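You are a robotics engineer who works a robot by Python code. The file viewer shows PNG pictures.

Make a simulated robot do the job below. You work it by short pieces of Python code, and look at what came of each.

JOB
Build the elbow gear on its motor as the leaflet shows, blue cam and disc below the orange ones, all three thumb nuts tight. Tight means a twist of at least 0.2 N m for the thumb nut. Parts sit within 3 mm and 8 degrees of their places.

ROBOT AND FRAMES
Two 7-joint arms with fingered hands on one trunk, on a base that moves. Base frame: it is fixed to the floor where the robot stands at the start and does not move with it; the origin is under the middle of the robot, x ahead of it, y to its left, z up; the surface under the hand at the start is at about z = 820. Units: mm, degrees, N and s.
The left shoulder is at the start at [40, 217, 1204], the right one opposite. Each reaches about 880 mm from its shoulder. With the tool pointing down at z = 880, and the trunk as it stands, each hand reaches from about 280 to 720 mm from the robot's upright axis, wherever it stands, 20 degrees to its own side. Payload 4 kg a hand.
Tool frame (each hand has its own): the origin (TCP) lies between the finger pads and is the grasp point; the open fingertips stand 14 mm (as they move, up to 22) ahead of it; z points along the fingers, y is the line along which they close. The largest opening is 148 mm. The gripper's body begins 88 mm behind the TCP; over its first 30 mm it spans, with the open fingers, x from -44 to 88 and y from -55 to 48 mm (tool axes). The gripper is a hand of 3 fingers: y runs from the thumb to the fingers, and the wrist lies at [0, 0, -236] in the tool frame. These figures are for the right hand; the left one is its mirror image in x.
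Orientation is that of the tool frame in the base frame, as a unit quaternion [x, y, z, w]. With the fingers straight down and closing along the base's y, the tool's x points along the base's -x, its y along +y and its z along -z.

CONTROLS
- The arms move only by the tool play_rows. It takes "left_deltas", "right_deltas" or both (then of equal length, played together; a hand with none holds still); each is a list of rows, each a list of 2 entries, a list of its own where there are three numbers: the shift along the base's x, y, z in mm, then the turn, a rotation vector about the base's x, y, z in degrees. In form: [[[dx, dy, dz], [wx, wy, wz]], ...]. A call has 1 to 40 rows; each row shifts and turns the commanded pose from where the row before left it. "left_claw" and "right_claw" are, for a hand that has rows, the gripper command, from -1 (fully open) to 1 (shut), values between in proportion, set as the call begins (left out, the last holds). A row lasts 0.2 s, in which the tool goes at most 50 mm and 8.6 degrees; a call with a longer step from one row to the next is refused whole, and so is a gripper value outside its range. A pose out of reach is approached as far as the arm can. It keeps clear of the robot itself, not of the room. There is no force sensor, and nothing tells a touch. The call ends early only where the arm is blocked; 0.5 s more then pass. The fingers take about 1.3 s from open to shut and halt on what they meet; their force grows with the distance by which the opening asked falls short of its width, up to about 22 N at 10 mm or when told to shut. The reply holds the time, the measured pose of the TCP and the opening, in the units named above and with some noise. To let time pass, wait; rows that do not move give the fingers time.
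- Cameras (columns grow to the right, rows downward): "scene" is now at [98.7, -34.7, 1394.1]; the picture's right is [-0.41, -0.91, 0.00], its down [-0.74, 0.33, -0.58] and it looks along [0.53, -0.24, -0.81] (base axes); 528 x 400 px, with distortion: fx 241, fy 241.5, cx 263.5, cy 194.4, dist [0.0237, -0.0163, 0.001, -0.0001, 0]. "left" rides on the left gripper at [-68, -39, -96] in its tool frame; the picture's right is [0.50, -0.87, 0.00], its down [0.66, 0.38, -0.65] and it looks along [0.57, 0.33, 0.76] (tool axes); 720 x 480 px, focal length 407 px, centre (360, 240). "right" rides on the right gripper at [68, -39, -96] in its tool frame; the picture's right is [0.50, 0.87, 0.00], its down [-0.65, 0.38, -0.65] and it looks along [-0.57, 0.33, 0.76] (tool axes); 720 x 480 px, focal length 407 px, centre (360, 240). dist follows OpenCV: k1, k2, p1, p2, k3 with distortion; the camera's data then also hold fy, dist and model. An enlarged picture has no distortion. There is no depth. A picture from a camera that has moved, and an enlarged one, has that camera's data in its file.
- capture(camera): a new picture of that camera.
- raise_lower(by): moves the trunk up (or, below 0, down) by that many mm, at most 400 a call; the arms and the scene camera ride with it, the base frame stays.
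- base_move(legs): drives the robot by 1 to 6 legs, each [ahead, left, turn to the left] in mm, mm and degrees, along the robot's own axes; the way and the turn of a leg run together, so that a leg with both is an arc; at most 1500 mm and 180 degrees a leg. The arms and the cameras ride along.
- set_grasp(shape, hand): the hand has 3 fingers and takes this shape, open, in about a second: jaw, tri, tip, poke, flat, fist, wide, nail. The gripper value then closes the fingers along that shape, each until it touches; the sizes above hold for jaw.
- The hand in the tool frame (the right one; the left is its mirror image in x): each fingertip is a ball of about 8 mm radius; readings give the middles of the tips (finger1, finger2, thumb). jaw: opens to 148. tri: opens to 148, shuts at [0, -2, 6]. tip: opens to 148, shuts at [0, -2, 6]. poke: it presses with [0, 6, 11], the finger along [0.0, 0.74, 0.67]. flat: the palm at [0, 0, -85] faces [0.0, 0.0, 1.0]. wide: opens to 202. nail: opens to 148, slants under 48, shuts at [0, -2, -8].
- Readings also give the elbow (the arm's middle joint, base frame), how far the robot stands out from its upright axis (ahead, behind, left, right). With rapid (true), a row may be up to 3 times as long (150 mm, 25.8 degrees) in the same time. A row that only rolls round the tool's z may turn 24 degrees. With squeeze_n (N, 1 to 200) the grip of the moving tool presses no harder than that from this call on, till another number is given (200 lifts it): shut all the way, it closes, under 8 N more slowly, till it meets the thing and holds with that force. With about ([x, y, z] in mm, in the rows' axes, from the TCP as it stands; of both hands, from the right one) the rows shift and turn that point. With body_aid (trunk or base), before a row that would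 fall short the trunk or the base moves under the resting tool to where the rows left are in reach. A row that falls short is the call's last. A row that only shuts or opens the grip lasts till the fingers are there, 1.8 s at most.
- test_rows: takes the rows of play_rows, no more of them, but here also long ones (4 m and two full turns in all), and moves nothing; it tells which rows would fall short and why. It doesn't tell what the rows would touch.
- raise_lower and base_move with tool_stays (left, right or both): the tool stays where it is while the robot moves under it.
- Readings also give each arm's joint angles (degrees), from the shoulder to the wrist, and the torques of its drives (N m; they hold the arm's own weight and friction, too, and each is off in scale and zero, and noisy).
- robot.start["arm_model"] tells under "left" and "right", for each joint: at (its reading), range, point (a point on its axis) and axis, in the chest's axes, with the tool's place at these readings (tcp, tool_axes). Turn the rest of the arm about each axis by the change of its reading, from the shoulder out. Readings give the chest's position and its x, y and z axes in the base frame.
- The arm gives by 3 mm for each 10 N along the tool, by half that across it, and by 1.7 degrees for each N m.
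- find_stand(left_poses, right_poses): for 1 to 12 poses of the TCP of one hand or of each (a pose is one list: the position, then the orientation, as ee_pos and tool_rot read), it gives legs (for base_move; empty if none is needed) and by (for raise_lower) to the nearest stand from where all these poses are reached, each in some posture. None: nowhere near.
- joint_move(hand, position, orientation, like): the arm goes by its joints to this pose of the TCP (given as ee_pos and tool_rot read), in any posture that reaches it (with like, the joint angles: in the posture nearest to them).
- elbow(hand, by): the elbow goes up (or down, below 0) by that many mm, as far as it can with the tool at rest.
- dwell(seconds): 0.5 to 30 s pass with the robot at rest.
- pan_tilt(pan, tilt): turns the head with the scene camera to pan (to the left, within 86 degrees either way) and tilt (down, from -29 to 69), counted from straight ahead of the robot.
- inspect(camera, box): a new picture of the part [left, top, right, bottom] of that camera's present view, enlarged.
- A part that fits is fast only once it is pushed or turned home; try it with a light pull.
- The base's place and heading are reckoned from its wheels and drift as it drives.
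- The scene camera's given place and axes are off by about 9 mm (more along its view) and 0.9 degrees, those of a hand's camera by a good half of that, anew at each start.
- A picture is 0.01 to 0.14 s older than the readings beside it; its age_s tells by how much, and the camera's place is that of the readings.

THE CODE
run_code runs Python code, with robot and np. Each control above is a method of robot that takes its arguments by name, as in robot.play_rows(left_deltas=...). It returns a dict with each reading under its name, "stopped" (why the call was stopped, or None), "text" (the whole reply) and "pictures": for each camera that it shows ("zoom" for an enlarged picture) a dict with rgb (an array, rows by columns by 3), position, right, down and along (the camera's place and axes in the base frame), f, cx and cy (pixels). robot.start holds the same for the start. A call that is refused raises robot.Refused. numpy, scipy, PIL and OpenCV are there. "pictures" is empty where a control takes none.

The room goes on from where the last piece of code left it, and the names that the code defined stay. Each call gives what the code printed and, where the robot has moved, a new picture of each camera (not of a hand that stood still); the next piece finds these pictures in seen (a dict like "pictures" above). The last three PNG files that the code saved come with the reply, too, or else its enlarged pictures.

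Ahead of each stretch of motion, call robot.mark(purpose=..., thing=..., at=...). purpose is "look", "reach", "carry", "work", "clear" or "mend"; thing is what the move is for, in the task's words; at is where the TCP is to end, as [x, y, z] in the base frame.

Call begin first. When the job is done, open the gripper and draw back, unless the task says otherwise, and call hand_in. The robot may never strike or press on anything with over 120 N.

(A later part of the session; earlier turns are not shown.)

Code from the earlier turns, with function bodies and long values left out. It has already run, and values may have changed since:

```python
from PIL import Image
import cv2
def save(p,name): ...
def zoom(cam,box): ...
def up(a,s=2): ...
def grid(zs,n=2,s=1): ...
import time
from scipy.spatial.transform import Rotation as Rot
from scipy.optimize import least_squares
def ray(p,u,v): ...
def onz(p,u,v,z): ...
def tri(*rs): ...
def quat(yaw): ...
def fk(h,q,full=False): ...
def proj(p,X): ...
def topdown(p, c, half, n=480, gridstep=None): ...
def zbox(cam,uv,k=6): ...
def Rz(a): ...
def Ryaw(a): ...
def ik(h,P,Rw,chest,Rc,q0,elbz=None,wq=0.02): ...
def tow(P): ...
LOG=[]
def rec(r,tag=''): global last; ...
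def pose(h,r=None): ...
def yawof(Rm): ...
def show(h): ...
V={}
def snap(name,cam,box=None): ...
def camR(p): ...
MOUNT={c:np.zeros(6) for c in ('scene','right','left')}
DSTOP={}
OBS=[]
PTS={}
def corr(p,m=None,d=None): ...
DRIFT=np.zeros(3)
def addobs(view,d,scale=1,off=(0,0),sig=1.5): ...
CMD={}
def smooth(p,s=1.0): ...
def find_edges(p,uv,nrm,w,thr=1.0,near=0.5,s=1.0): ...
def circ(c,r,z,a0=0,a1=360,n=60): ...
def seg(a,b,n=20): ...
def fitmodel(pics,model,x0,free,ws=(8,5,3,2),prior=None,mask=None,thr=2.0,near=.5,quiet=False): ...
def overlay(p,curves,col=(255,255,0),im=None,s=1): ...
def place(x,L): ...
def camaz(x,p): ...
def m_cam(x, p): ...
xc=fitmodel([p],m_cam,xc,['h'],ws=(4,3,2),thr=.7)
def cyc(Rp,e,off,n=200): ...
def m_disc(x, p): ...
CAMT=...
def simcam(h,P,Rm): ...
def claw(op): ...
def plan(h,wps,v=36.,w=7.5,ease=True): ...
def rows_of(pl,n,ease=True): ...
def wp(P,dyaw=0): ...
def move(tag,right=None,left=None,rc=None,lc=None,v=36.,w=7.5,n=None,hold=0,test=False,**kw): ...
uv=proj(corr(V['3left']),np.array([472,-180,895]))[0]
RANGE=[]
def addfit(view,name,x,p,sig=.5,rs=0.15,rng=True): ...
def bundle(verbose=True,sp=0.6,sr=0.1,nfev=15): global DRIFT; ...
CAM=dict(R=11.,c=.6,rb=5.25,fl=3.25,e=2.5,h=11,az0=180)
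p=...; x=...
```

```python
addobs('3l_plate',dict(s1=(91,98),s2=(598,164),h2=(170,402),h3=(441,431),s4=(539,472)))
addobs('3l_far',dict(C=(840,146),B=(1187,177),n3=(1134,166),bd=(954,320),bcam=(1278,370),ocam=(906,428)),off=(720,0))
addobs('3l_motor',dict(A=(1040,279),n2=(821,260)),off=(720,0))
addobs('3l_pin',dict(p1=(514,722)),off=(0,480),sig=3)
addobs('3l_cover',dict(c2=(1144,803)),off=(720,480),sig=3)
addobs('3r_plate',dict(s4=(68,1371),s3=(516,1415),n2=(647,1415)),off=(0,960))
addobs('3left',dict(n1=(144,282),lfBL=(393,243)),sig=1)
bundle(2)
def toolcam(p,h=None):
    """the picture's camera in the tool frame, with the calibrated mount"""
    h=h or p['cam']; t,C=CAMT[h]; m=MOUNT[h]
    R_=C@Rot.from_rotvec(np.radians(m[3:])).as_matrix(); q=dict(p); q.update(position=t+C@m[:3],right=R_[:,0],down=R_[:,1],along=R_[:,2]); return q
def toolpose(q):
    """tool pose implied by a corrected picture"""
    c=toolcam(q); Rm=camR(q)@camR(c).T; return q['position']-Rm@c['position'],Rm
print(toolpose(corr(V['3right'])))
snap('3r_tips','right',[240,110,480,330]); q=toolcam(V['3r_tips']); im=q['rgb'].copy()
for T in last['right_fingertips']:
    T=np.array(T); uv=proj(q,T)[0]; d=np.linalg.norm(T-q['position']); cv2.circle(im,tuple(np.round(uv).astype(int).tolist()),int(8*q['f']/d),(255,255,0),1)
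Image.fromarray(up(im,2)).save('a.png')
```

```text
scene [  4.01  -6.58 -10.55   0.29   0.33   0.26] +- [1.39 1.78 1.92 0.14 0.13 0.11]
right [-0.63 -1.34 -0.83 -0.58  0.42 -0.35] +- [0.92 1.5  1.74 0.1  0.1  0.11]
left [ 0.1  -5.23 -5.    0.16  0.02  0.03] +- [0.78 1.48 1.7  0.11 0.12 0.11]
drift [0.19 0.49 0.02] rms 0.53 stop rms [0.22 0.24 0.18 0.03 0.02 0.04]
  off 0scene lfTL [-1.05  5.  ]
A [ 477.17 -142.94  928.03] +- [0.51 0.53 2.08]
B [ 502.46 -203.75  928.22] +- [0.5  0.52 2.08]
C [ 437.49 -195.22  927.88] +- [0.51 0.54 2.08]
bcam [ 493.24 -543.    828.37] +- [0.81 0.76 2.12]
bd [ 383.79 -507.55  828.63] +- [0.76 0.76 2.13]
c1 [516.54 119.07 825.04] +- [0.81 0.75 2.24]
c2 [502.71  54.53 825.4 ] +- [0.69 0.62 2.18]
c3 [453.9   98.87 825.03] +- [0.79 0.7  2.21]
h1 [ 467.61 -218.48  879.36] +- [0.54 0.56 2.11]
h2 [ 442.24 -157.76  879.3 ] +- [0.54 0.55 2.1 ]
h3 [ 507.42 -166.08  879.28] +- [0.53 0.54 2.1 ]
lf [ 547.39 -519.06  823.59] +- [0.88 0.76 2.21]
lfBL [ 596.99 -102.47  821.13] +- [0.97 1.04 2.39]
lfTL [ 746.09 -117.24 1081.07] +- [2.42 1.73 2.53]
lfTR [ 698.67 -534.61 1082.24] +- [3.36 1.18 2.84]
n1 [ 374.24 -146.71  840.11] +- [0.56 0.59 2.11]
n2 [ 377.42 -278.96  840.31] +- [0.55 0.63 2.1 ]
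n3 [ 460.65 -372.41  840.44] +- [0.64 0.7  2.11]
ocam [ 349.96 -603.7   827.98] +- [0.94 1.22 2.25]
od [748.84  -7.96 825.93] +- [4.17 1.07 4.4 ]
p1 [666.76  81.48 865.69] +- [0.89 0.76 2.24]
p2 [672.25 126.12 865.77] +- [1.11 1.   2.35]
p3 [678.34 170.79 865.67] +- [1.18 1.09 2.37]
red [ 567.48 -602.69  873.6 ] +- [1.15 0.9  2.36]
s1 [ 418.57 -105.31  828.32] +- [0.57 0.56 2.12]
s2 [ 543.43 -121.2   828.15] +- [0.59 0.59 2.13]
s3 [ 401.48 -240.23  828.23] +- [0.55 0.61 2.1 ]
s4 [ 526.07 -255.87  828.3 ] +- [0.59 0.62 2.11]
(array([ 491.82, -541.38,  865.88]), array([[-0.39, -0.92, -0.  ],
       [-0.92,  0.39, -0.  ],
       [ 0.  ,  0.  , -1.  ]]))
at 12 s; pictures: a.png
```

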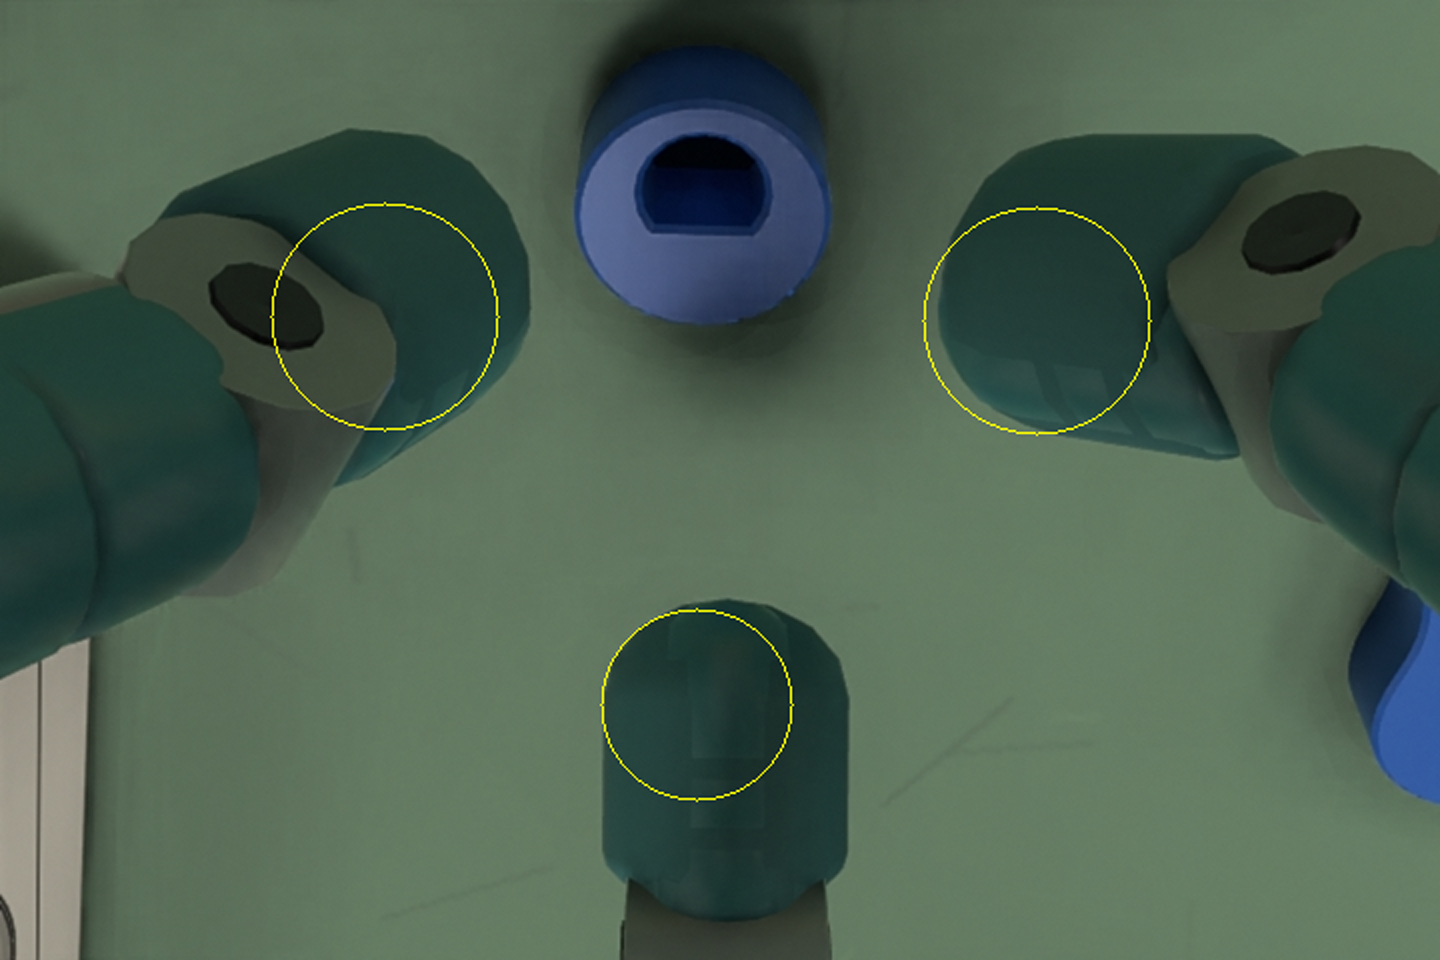

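```python
robot.mark(purpose='reach',thing='blue cam',at=[496,-543.3,831])
r=move('down bcam',right=[wp([496.1,-543.3,845]),wp([496.1,-543.3,831])],v=8)
snap('4right','right'); snap('4r_cam','right',[290,165,440,275]); p=corr(V['4r_cam'])
x=dict(xc); x.update(CAM); x.update(zip('xyz',PTS['bcam']))
uv=proj(corr(snap('4left','left')),PTS['bcam'])[0]; snap('4l_cam','left',zbox('left',uv))
uv=proj(corr(snap('4scene','scene')),PTS['bcam'])[0]; snap('4s_cam','scene',zbox('scene',uv))
print(toolpose(p)[0], r['right_joint torques'], LOG[-2][1]['right_joint torques'])
Image.fromarray(grid([overlay(p,m_cam(x,p)),V['4l_cam'],V['4s_cam']])).save('a.png')
```

```text
right [ 496.2 -542.4  834.2] yaw 67.16 z axis [0.1  0.06] open 36.7 q [68.5, 56.0, -82.3, 92.8, -131.7, 96.2, 20.8] elbow [234.5, -641.4, 1123.9] t 13.4
   cmd [ 496.1 -543.3  831. ] yaw 67.50 err [0.1 0.9 3.2] tips [[22.7, 13.2, 5.4], [-22.2, 13.7, 5.2], [0.6, -24.9, 5.9]]
["right joints allow a turn about the tool's z of: [170.0, -200.0]"]
[ 495.75 -543.41  833.28] [15.05, 3.37, 3.04, 0.89, 0.01, -0.21, -0.04] [17.65, 4.8, 4.6, 1.12, -0.03, -0.02, 0.02]
at 13 s; pictures: scene, right, a.png
```

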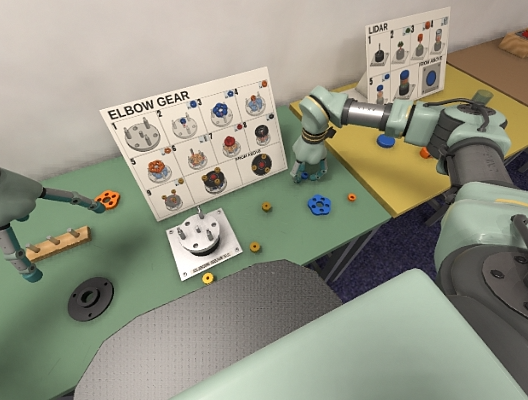

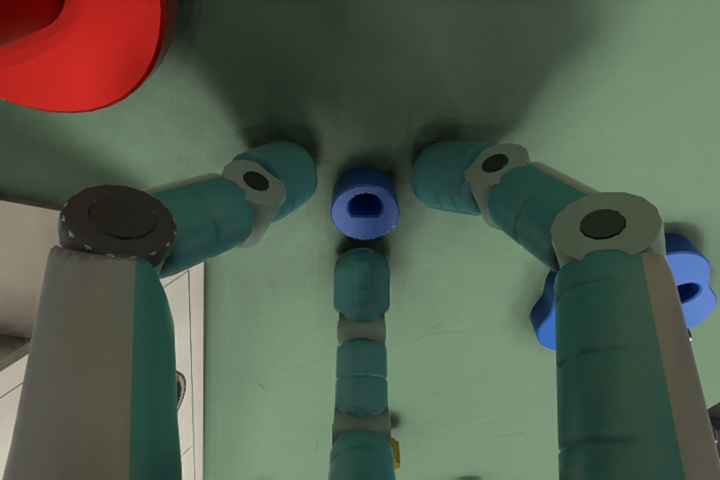

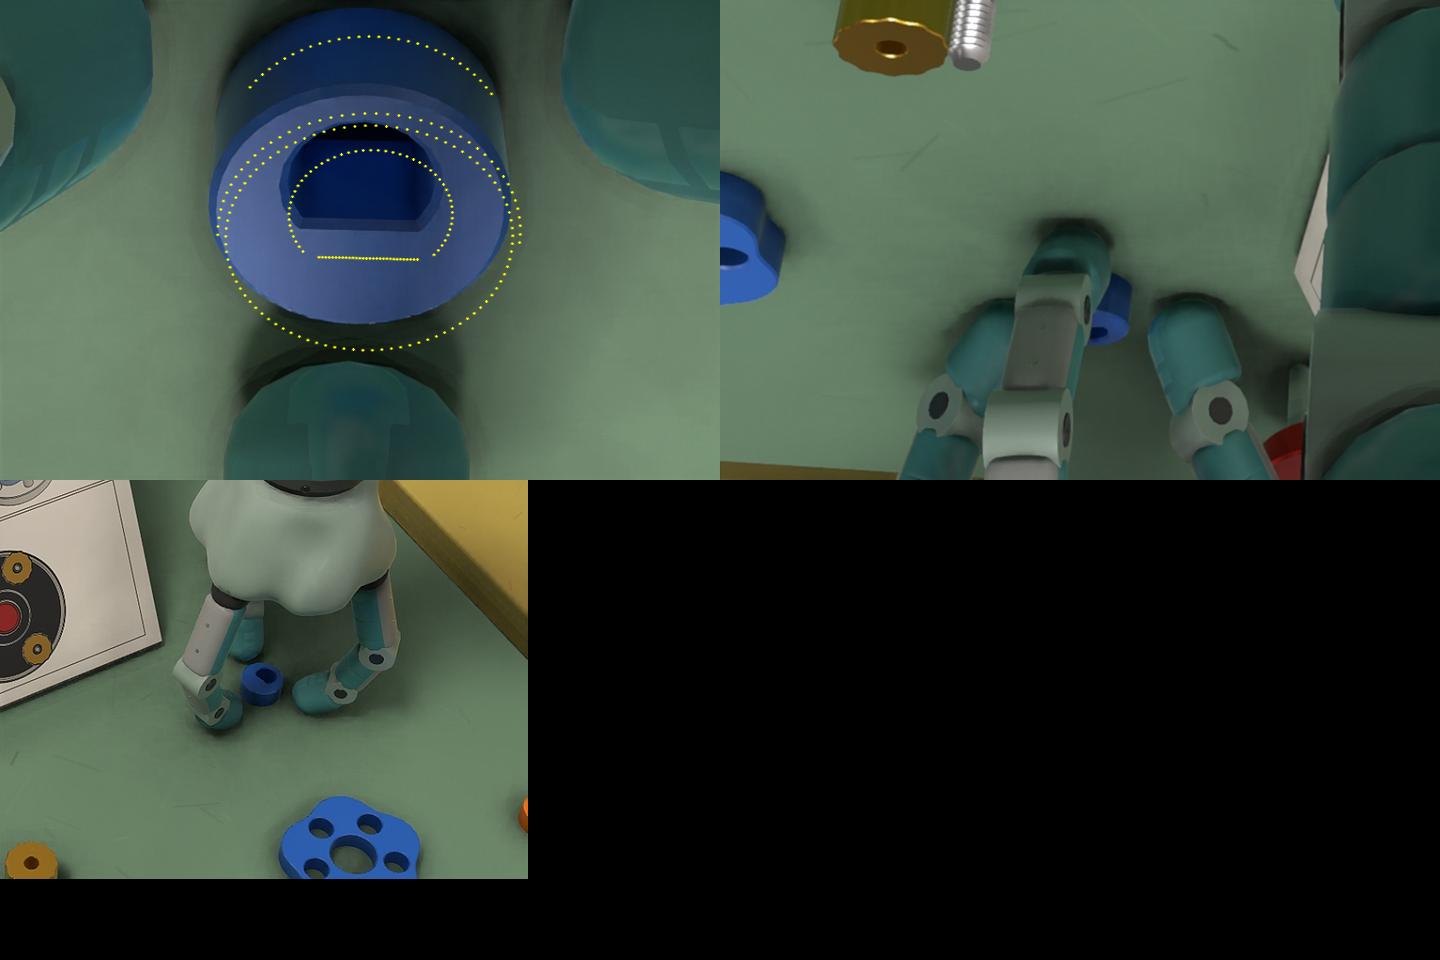

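```python
def fitcam(view,uv,z,a,free=('x','y','z','a'),e=2.5,p=None,az0=None):
    p=p or corr(V[view]); x=dict(CAM,tx=0.,ty=0.,z=z,a=a,e=e); x['x'],x['y'],_=onz(p,*uv,z)
    x['az0']=camaz(x,p)
    x=fitmodel([p],m_cam,x,['x','y'],ws=(10,6),quiet=True); x=fitmodel([p],m_cam,x,['x','y','z','a'],ws=(6,4),quiet=True); x=fitmodel([p],m_cam,x,list(free),ws=(3,2))
    return x,p
def intool(x,p):
    P,Rm=toolpose(p); X=np.array([x['x'],x['y'],x['z']]); return Rm.T@(X-P)
x,p=fitcam('4r_cam',(360,210),828.4,95.8); print(intool(x,p)); addfit('4r_cam','bcam',x,p)
for v in ('3r_cam',):
    x3,p3=fitcam(v,(370,238),828.4,95.8); print(intool(x3,p3))
Image.fromarray(overlay(p,m_cam(x,p))).save('a.png')
```

```text
x=494.13(0.01) y=-544.68(0.05) z=827.34(0.08) a=95.69(0.31) | rms 0.33 n 235/245
[1.79 1.   5.94]
x=493.25(0.01) y=-543.06(0.05) z=828.48(0.09) a=95.80(0.30) | rms 0.29 n 244/245
[ 0.96 -2.01 37.4 ]
at 13 s; pictures: a.png
```

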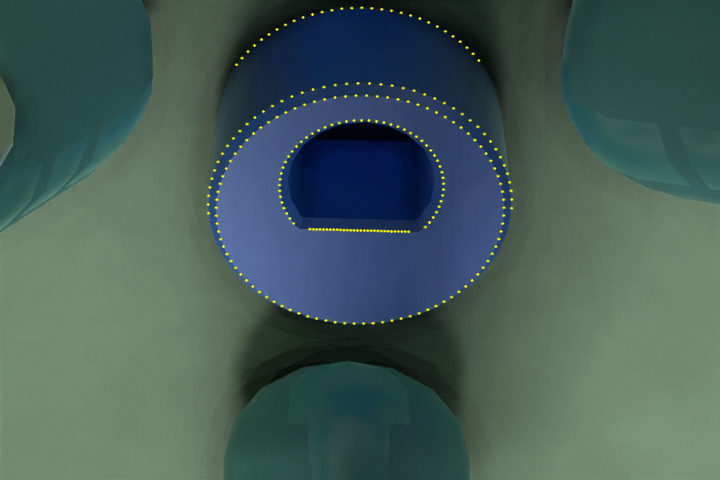

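```python
robot.mark(purpose='reach',thing='blue cam',at=[496,-543.3,833])
r=move('grip bcam',right=[wp(CMD['right'][0]+[0,0,2.2])],n=1,hold=4,rc=1,squeeze_n=12)
print(r['right_joint torques'])
snap('5r_cam','right',[290,165,440,275])
x,p=fitcam('5r_cam',(360,210),828.4,95.8,free=('x','y','z','a','tx','ty')); print(intool(x,p))
Image.fromarray(overlay(p,m_cam(x,p))).save('a.png')
```

```text
right [ 495.8 -542.5  834.6] yaw 67.32 z axis [0.03 0.16] open 16.1 q [68.6, 56.2, -82.3, 93.1, -131.6, 96.3, 20.8] elbow [234.6, -640.9, 1127.5] t 14.6
   cmd [ 496.1 -543.3  833.2] yaw 67.50 err [-0.3  0.8  1.4] tips [[14.5, 9.0, 6.5], [-14.0, 8.0, 6.6], [0.2, -14.7, 6.3]]
["right joints allow a turn about the tool's z of: [170.0, -200.0]"]
[15.88, 5.07, 3.72, 1.35, -0.09, 0.03, 0.06]
x=493.06(0.05) y=-544.62(0.16) z=829.05(0.22) a=92.96(0.84) tx=0.03(0.35) ty=0.72(0.51) | rms 0.61 n 71/245
[2.05 0.25 4.92]
at 15 s; pictures: scene, right, a.png
```

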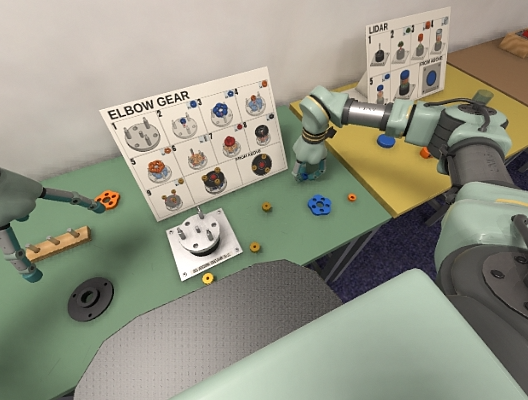

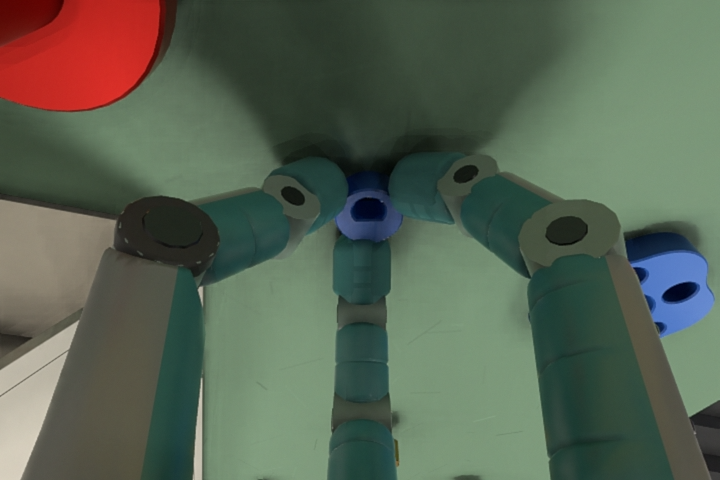

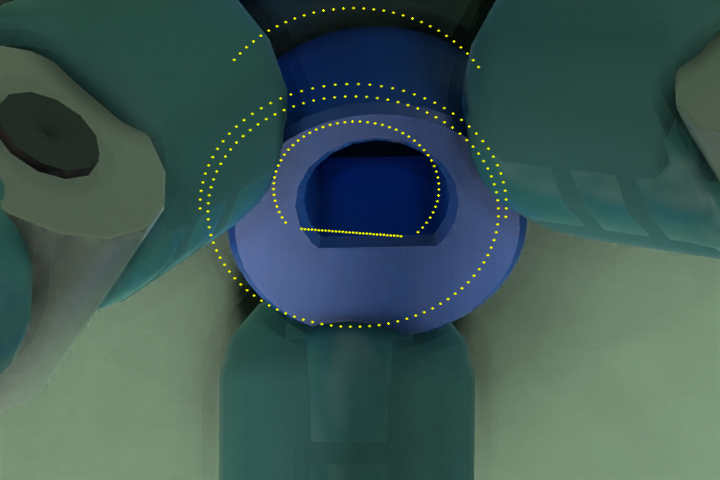

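```python
def colmask(p,kind):
    key='_m'+kind
    if key not in p:
        a=cv2.GaussianBlur(p['rgb'].astype(np.float32),(0,0),1.2); R_,G,B=a[...,0],a[...,1],a[...,2]
        if kind=='finger': m=(G>1.25*R_+2)&(B>1.12*R_+2)&(B<1.25*G)&(G>22)
        p[key]=cv2.dilate(cv2.morphologyEx(m.astype(np.uint8),cv2.MORPH_OPEN,np.ones((7,7),np.uint8)),np.ones((9,9),np.uint8))>0
    return p[key]
def nofinger(p,uv):
    m=colmask(p,'finger'); u=np.clip(np.round(uv[:,0]).astype(int),0,m.shape[1]-1); v=np.clip(np.round(uv[:,1]).astype(int),0,m.shape[0]-1); return ~m[v,u]
def fitcam(view,uv,z,a,free=('x','y','z','a'),e=2.5,p=None,search=1.5):
    p=p or corr(V[view]); x=dict(CAM,tx=0.,ty=0.,z=z,a=a,e=e); x['x'],x['y'],_=onz(p,*uv,z)
    x['az0']=camaz(x,p); k=dict(mask=nofinger)
    x=fitmodel([p],m_cam,x,['x','y'],ws=(12,8,6),quiet=True,**k); x=fitmodel([p],m_cam,x,['x','y','z','a'],ws=(8,6,4),quiet=True,**k); x=fitmodel([p],m_cam,x,list(free),ws=(4,3,2),**k)
    return x,p
x,p=fitcam('5r_cam',(377,228),828.4,97,free=('x','y','z','a','tx','ty')); print(intool(x,p))
im=overlay(p,m_cam(x,p)); im2=p['rgb'].copy(); im2[colmask(p,'finger')]=(255,0,0)
uv=proj(corr(snap('5left','left')),PTS['bcam'])[0]; snap('5l_cam','left',zbox('left',uv))
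Image.fromarray(grid([im,im2,V['5l_cam']])).save('a.png')
```

```text
x=490.96(0.02) y=-542.53(0.07) z=827.77(0.10) a=99.07(0.36) tx=0.05(0.13) ty=0.00(0.21) | rms 0.26 n 148/245
[0.94 2.99 6.2 ]
at 15 s; pictures: a.png
```

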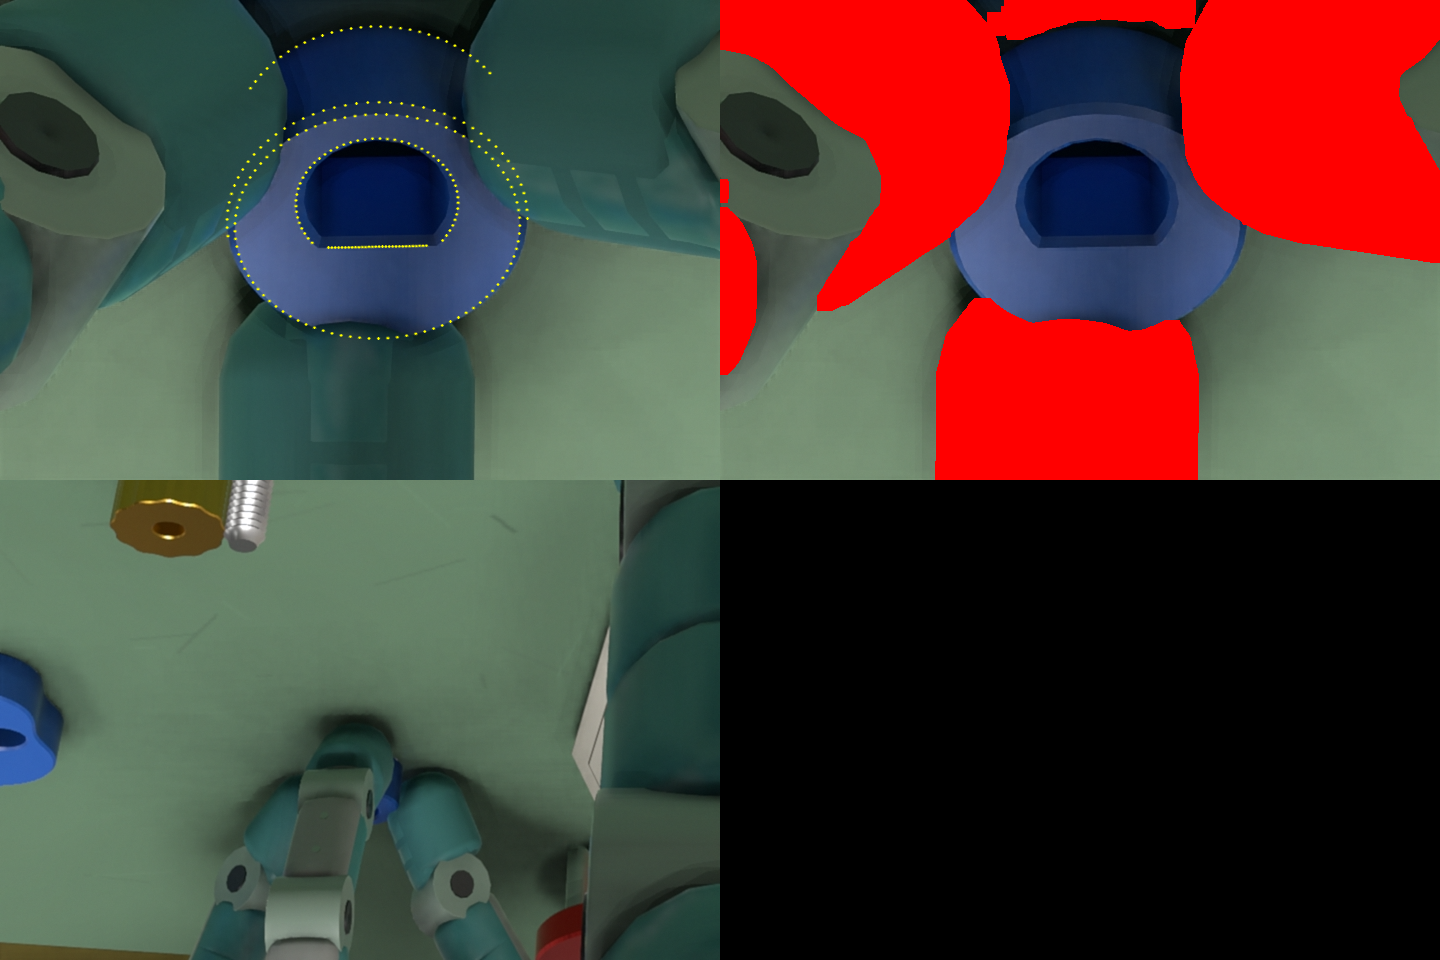

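```python
HELD=intool(x,p); a_rel=x['a']-yawof(toolpose(p)[1]); print(a_rel)
M0=np.mean([PTS[n] for n in ('h1','h2','h3')],0); print(M0,[np.degrees(np.arctan2(*(PTS[n]-M0)[1::-1])).round(2) for n in 'A B C h1 h2 h3'.split()])
ya=262.7-a_rel; tgt=M0[:2]+2.5*np.array([np.cos(np.radians(-97.3)),np.sin(np.radians(-97.3))])-(Ryaw(ya)@HELD)[:2]
print(ya,tgt)
P=CMD['right'][0]; dy=ya-67.5
robot.mark(purpose='carry',thing='blue cam',at=[*tgt,955])
path=[wp(P+[0,0,25]),wp([488,-490,915],dy*.2),wp([478,-300,958],dy*.55),wp([*tgt,958],dy*.25)]
move('t',right=path,test=True,w=8)
move('lift',right=[wp(P+[0,0,16])],n=2)
path=[wp(P+[0,0,35]),wp([488,-490,920],dy*.2),wp([478,-300,958],dy*.55),wp([*tgt,958],dy*.25)]
r=move('carry bcam',right=path,w=8)
```

```text
31.861715507343234
[ 472.43 -180.77  879.31] [np.float64(82.85), np.float64(-37.41), np.float64(-157.54), np.float64(-97.27), np.float64(142.68), np.float64(22.77)]
230.83828449265675 [ 469.19 -182.1 ]
23 every row is in reach
right fingertips at the last pose, as now bent (base frame): [[485.0, -176.0, 952.0], [466.0, -198.0, 952.0], [457.0, -173.0, 952.0]]
right [ 494.7 -541.2  849.9] yaw 67.16 z axis [0.03 0.16] open 16.1 q [70.4, 56.8, -82.4, 94.4, -131.5, 98.3, 20.5] elbow [233.5, -644.5, 1135.8] t 16.0
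   cmd [ 496.1 -543.3  849.2] yaw 67.50 err [-1.4  2.1  0.7] tips [[14.5, 9.0, 6.5], [-14.0, 8.0, 6.6], [0.3, -14.1, 6.1]]
["right joints allow a turn about the tool's z of: [170.0, -200.0]"]
right [ 469.1 -181.9  957.5] yaw -129.07 z axis [ 0.05 -0.1 ] open 0.0 q [95.6, 15.9, -98.4, 112.6, -117.9, 98.1, -84.6] elbow [415.1, -454.0, 1235.5] t 21.6
   cmd [ 469.19 -182.1   958.  ] yaw -129.16 err [-0.09  0.2  -0.5 ] tips [[5.6, 4.6, 6.5], [-5.8, 4.5, 6.6], [0.4, -5.8, 7.6]]
["right joints allow a turn about the tool's z of: [290.0, -90.0]"]
at 22 s; pictures: scene, right
```

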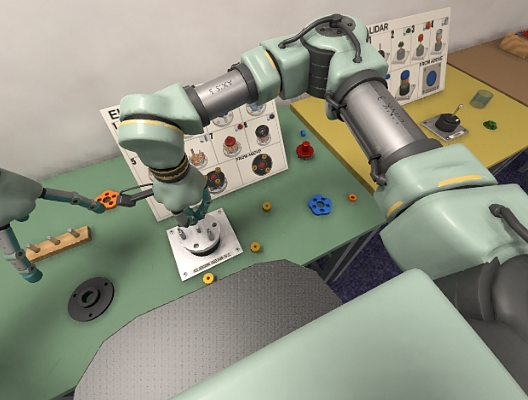

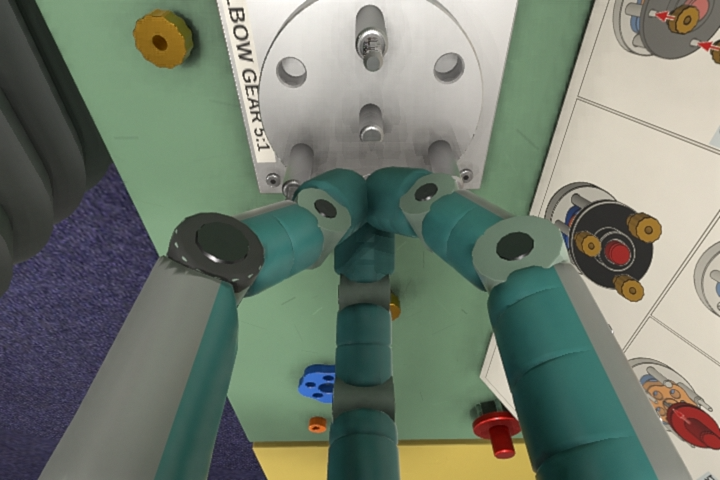

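```python
snap('6scene','scene'); snap('6right','right'); snap('6left','left')
snap('6s_lost','scene',zbox('scene',(303,138))); snap('6r_far','right',[420,385,550,472]); snap('6r_motor','right',[250,0,500,170]); snap('6r_shaft','right',zbox('right',(371,120)))
Image.fromarray(grid([up(V['6s_lost']['rgb'],1.2),V['6r_far'],V['6r_motor'],V['6r_shaft'],V['6left']])).save('a.png')
for k in ('scene',): print(onz(corr(V['6scene']),303,132,823))
```

```text
[ 658.78 -674.82  823.  ]
at 25 s; pictures: a.png
```

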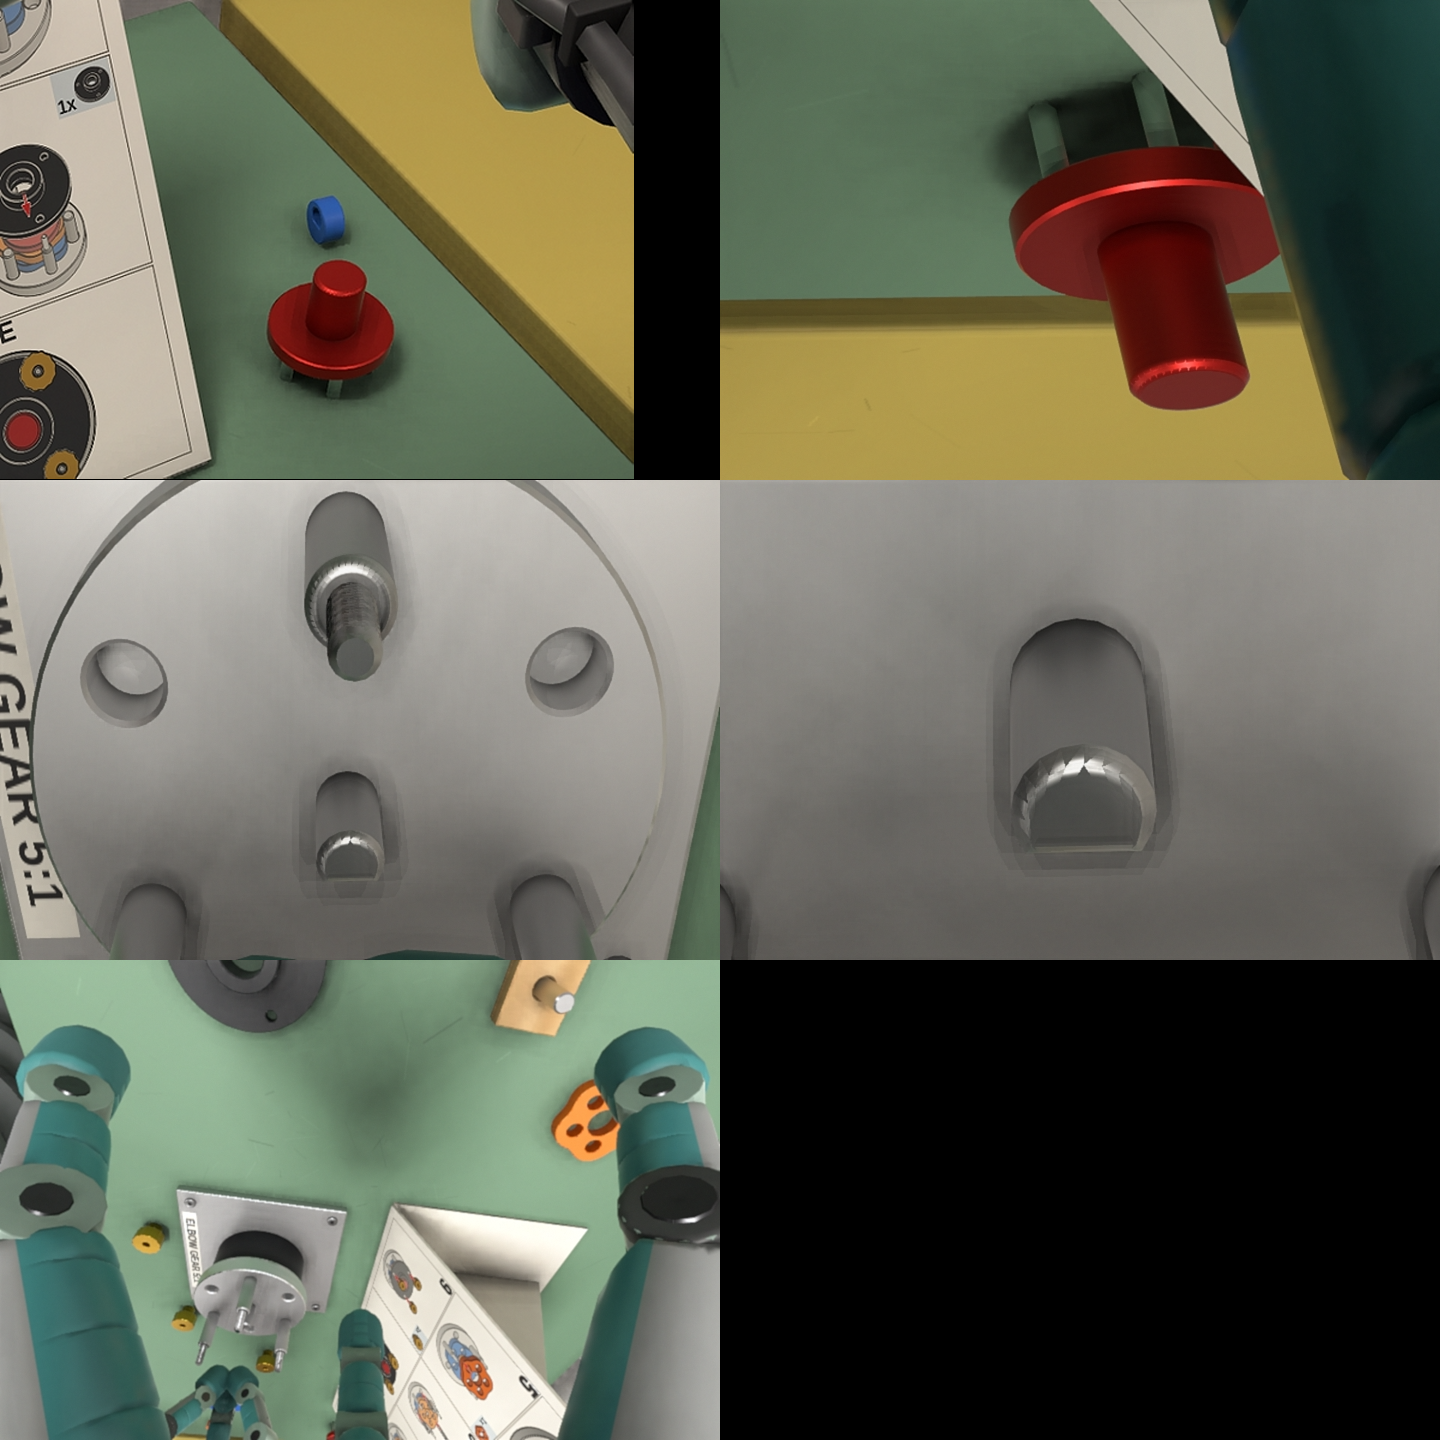

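```python
ims=[]
for i in range(3):
    snap('6s_lost','scene',zbox('scene',(303,138))); ims.append(up(V['6s_lost']['rgb'][120:260,210:340],3)); time.sleep(1)
snap('6r_leg','right',zbox('right',(495,428)))
Image.fromarray(grid(ims,3)).save('a.png')
p=corr(V['6s_lost'])
print('cam',onz(p,326/1.2,220/1.2,828.4),onz(p,326/1.2,244/1.2,817.4))
for uv in [(193,2),(220,38),(400,230),(634,462)]: print('edge',onz(p,uv[0]/1.2,uv[1]/1.2,817.4))
for uv in [(235,8),(634,415)]: print('yellow top edge',[onz(p,uv[0]/1.2,uv[1]/1.2,z) for z in (830,850,870)])
p=corr(V['6r_far'])
for uv in [(0,300),(570,292)]: print('edge r',onz(p,*uv,817.4))
for uv in [(0,330),(570,321)]: print('yellow r',[onz(p,*uv,z) for z in (830,850,870)])
```

```text
cam [ 637.62 -661.93  828.4 ] [ 632.78 -659.86  817.4 ]
edge [ 832.87 -729.99  817.4 ]
edge [ 797.44 -721.72  817.4 ]
edge [ 619.7 -697.7  817.4]
edge [ 441.44 -680.38  817.4 ]
yellow top edge [array([ 800.91, -733.6 ,  830.  ]), array([ 778.77, -713.47,  850.  ]), array([ 756.64, -693.34,  870.  ])]
yellow top edge [array([ 455.66, -690.06,  830.  ]), array([ 445.48, -671.43,  850.  ]), array([ 435.3 , -652.81,  870.  ])]
edge r [ 475.09 -680.41  817.4 ]
edge r [ 614.04 -698.01  817.4 ]
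yellow r [array([ 474.41, -666.43,  830.  ]), array([ 474.86, -615.78,  850.  ]), array([ 475.31, -565.14,  870.  ])]
yellow r [array([ 608.66, -682.79,  830.  ]), array([ 597.04, -630.68,  850.  ]), array([ 585.42, -578.57,  870.  ])]
at 31 s; pictures: a.png
```

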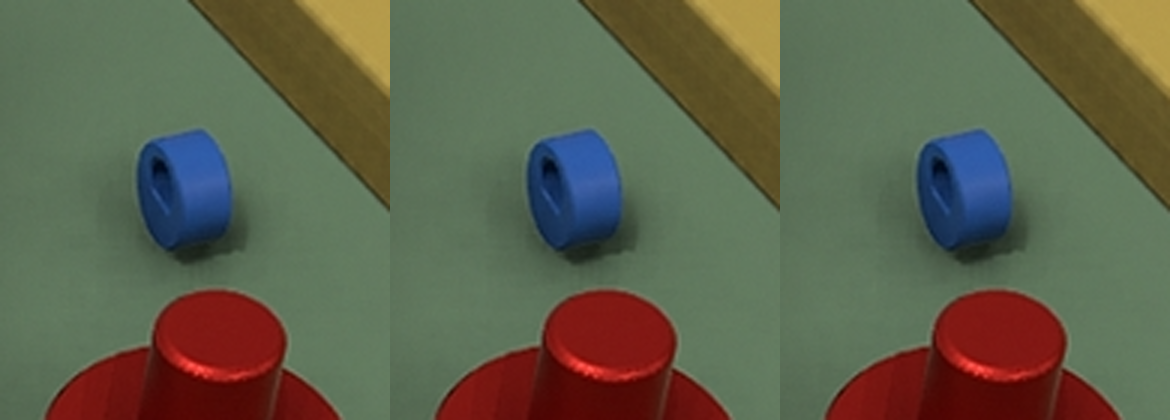

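```python
def m_motor(x,p):
    # origin: shaft axis at the plate's top; local +x = towards hole h1; 
    L=[]; parts=x.get('parts','hsb')
    az=camaz(x,p)
    for k in range(3):
        a=np.radians(120*k); c=(x['Rp']*np.cos(a),x['Rp']*np.sin(a))
        if 'h' in parts: L.append(circ(c,x['rh'],0,n=40))
        a=np.radians(120*k+60); c=np.array([x['Rp']*np.cos(a),x['Rp']*np.sin(a)])
        cl=Rz(-x['a'])@(p['position']-[x['x'],x['y'],x['z']]); azk=np.degrees(np.arctan2(cl[1]-c[1],cl[0]-c[0]))
        if 's' in parts:
            for sg in (-1,1):
                d=np.hypot(cl[1]-c[1],cl[0]-c[0]); b=np.radians(azk+sg*np.degrees(np.arccos(x['rs']/d))); q=c+x['rs']*np.array([np.cos(b),np.sin(b)]); L.append(seg([*q,x.get('s0',3)],[*q,x['hs']-3],14))
        if 'b' in parts: L.append(circ(c,x['rs'],0,azk-75,azk+75,20))
        if 't' in parts: L.append(circ(c,x['rt'],x['ht'],n=20))
    if 'b' in parts: L.append(circ((0,0),5,0,az-70,az+70,20))
    if 'o' in parts: L.append(circ((0,0),x['Ro'],0,n=120))
    if 'd' in parts:
        Rf=Rz(x['fa']); al=np.degrees(np.arccos((3-x['cs'])/(5-x['cs'])))
        L+=[circ((0,0),5-x['cs'],x['hd'],al+8,360-al-8,30)@Rf.T,seg([3-x['cs'],-2.8,x['hd']],[3-x['cs'],2.8,x['hd']],24)@Rf.T]
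    return place(x,L)
p=corr(V['6r_motor'])
xm=dict(x=M0[0],y=M0[1],z=M0[2],a=-97.3,tx=0.,ty=0.,Rp=38.,rh=6.,rs=5.,hs=35.,rt=1.8,ht=48.7,Ro=46.,fa=0.,cs=1.,hd=22.,parts='hsb')
print(onz(p,124,203,M0[2]),onz(p,570,191,M0[2]),PTS['h2'],PTS['h3'])
d=(onz(p,124,203,M0[2])+onz(p,570,191,M0[2])-PTS['h2']-PTS['h3'])/2; xm['x']+=d[0]; xm['y']+=d[1]
xm=fitmodel([p],m_motor,xm,['x','y','a'],ws=(6,4),mask=nofinger)
xm=fitmodel([p],m_motor,xm,['x','y','z','a','rh','rs'],ws=(4,3,2),mask=nofinger,thr=1.2)
xm['parts']='hsbtod'
p2=corr(V['6r_shaft'])
Image.fromarray(np.vstack([overlay(p,m_motor(xm,p),s=2),overlay(p2,m_motor(xm,p2),s=2)])).save('a.png')
# lower end of the bore's flat in the blue cam
for v,uv in (('2r_cam',(360,268)),('3r_cam',(370,238)),('4r_cam',(360,210))):
    x,p=fitcam(v,uv,828.4,95.8); x['d']=9.5
    fitmodel([p],lambda x,p:place(x,[seg([.75,-3,-x['d']],[.75,3,-x['d']],30)]),x,['d'],ws=(8,4,2),thr=1)
```

```text
[ 442.86 -158.24  879.31] [ 507.82 -166.43  879.31] [ 442.24 -157.76  879.3 ] [ 507.42 -166.08  879.28]
x=472.94(0.05) y=-180.89(0.05) a=-97.32(0.08) | rms 1.05 n 204/284
x=472.88(0.03) y=-180.96(0.07) z=879.39(0.17) a=-97.24(0.05) rh=5.99(0.03) rs=5.34(0.03) | rms 0.61 n 180/284
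x=493.24(0.01) y=-543.02(0.05) z=828.42(0.15) a=95.79(0.33) | rms 0.19 n 234/245
d=10.36(0.05) | rms 0.08 n 30/30
x=493.25(0.01) y=-543.06(0.05) z=828.48(0.09) a=95.77(0.31) | rms 0.29 n 238/245
d=10.39(0.03) | rms 0.08 n 30/30
x=494.14(0.01) y=-544.68(0.05) z=827.34(0.08) a=95.69(0.32) | rms 0.33 n 222/245
d=10.41(0.02) | rms 0.11 n 30/30
at 31 s; pictures: a.png
```

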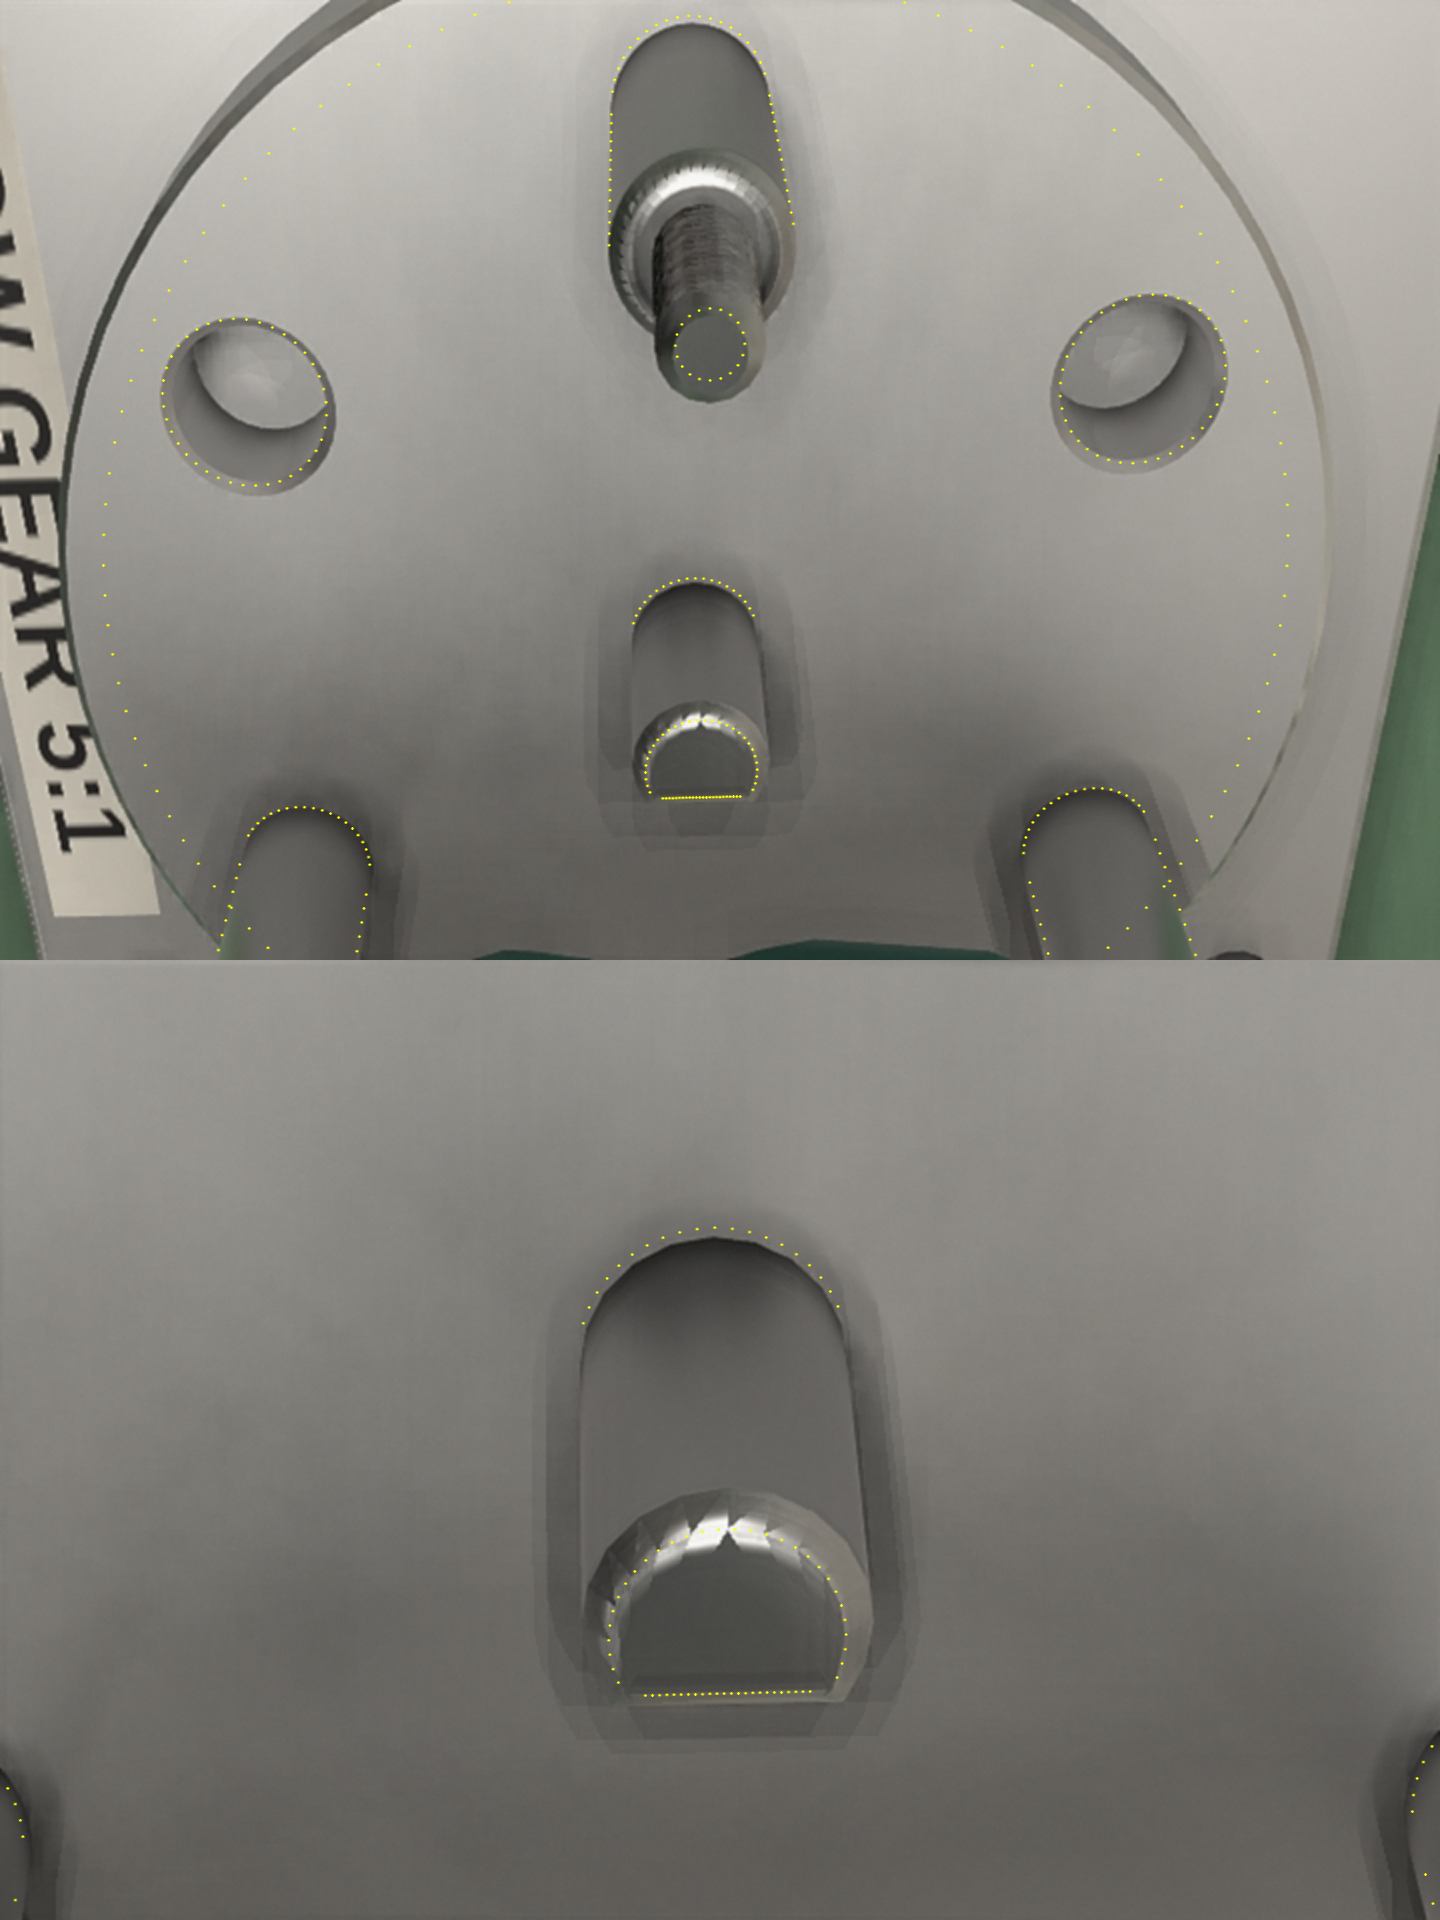

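```python
p=corr(V['6r_motor']); xm.update(rh=6.3,rs=5.25,Ro=49.2,parts='hsb',y=xm['y']-.3)
xm=fitmodel([p],m_motor,xm,['x','y','z','a','rh','rs'],ws=(2,2),mask=nofinger,thr=.8)
xm['parts']='hsbo'
xm=fitmodel([p],m_motor,xm,['x','y','z','a','rh','rs','Ro'],ws=(3,2,2),mask=nofinger,thr=.8)
xm['parts']='hsbot'
xm=fitmodel([p],m_motor,xm,['ht','rt'],ws=(3,2),mask=nofinger,thr=.8)
xm['parts']='d'; xm['cs']=1.4
xm=fitmodel([p2],m_motor,xm,['hd','cs','fa'],ws=(4,3,2),mask=nofinger,thr=.5)
xm['parts']='hsbotd'
Image.fromarray(np.vstack([overlay(p,m_motor(xm,p),s=2),overlay(p2,m_motor(xm,p2),s=2)[400:850]])).save('a.png')
snap('6r_n1','right',zbox('right',(163,40))); snap('6r_far2','right',[280,350,400,440]); snap('6r_s','right',[250,150,490,210]); snap('6s_mot','scene',zbox('scene',(200,228)))
Image.fromarray(grid([V['6r_n1'],V['6r_far2'],V['6r_s'],V['6s_mot']])).save('b.png')
```

```text
x=472.79(0.02) y=-181.78(0.04) z=878.17(0.09) a=-97.29(0.02) rh=6.46(0.02) rs=5.48(0.02) | rms 0.24 n 212/284
x=472.78(0.01) y=-181.78(0.04) z=878.16(0.09) a=-97.30(0.02) rh=6.46(0.02) rs=5.48(0.02) Ro=49.20(0.03) | rms 0.26 n 277/404
ht=49.09(0.12) rt=1.98(0.03) | rms 0.27 n 297/464
hd=22.17(0.03) cs=1.33(0.02) fa=0.05(0.53) | rms 0.48 n 51/54
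at 34 s; pictures: a.png, b.png
```

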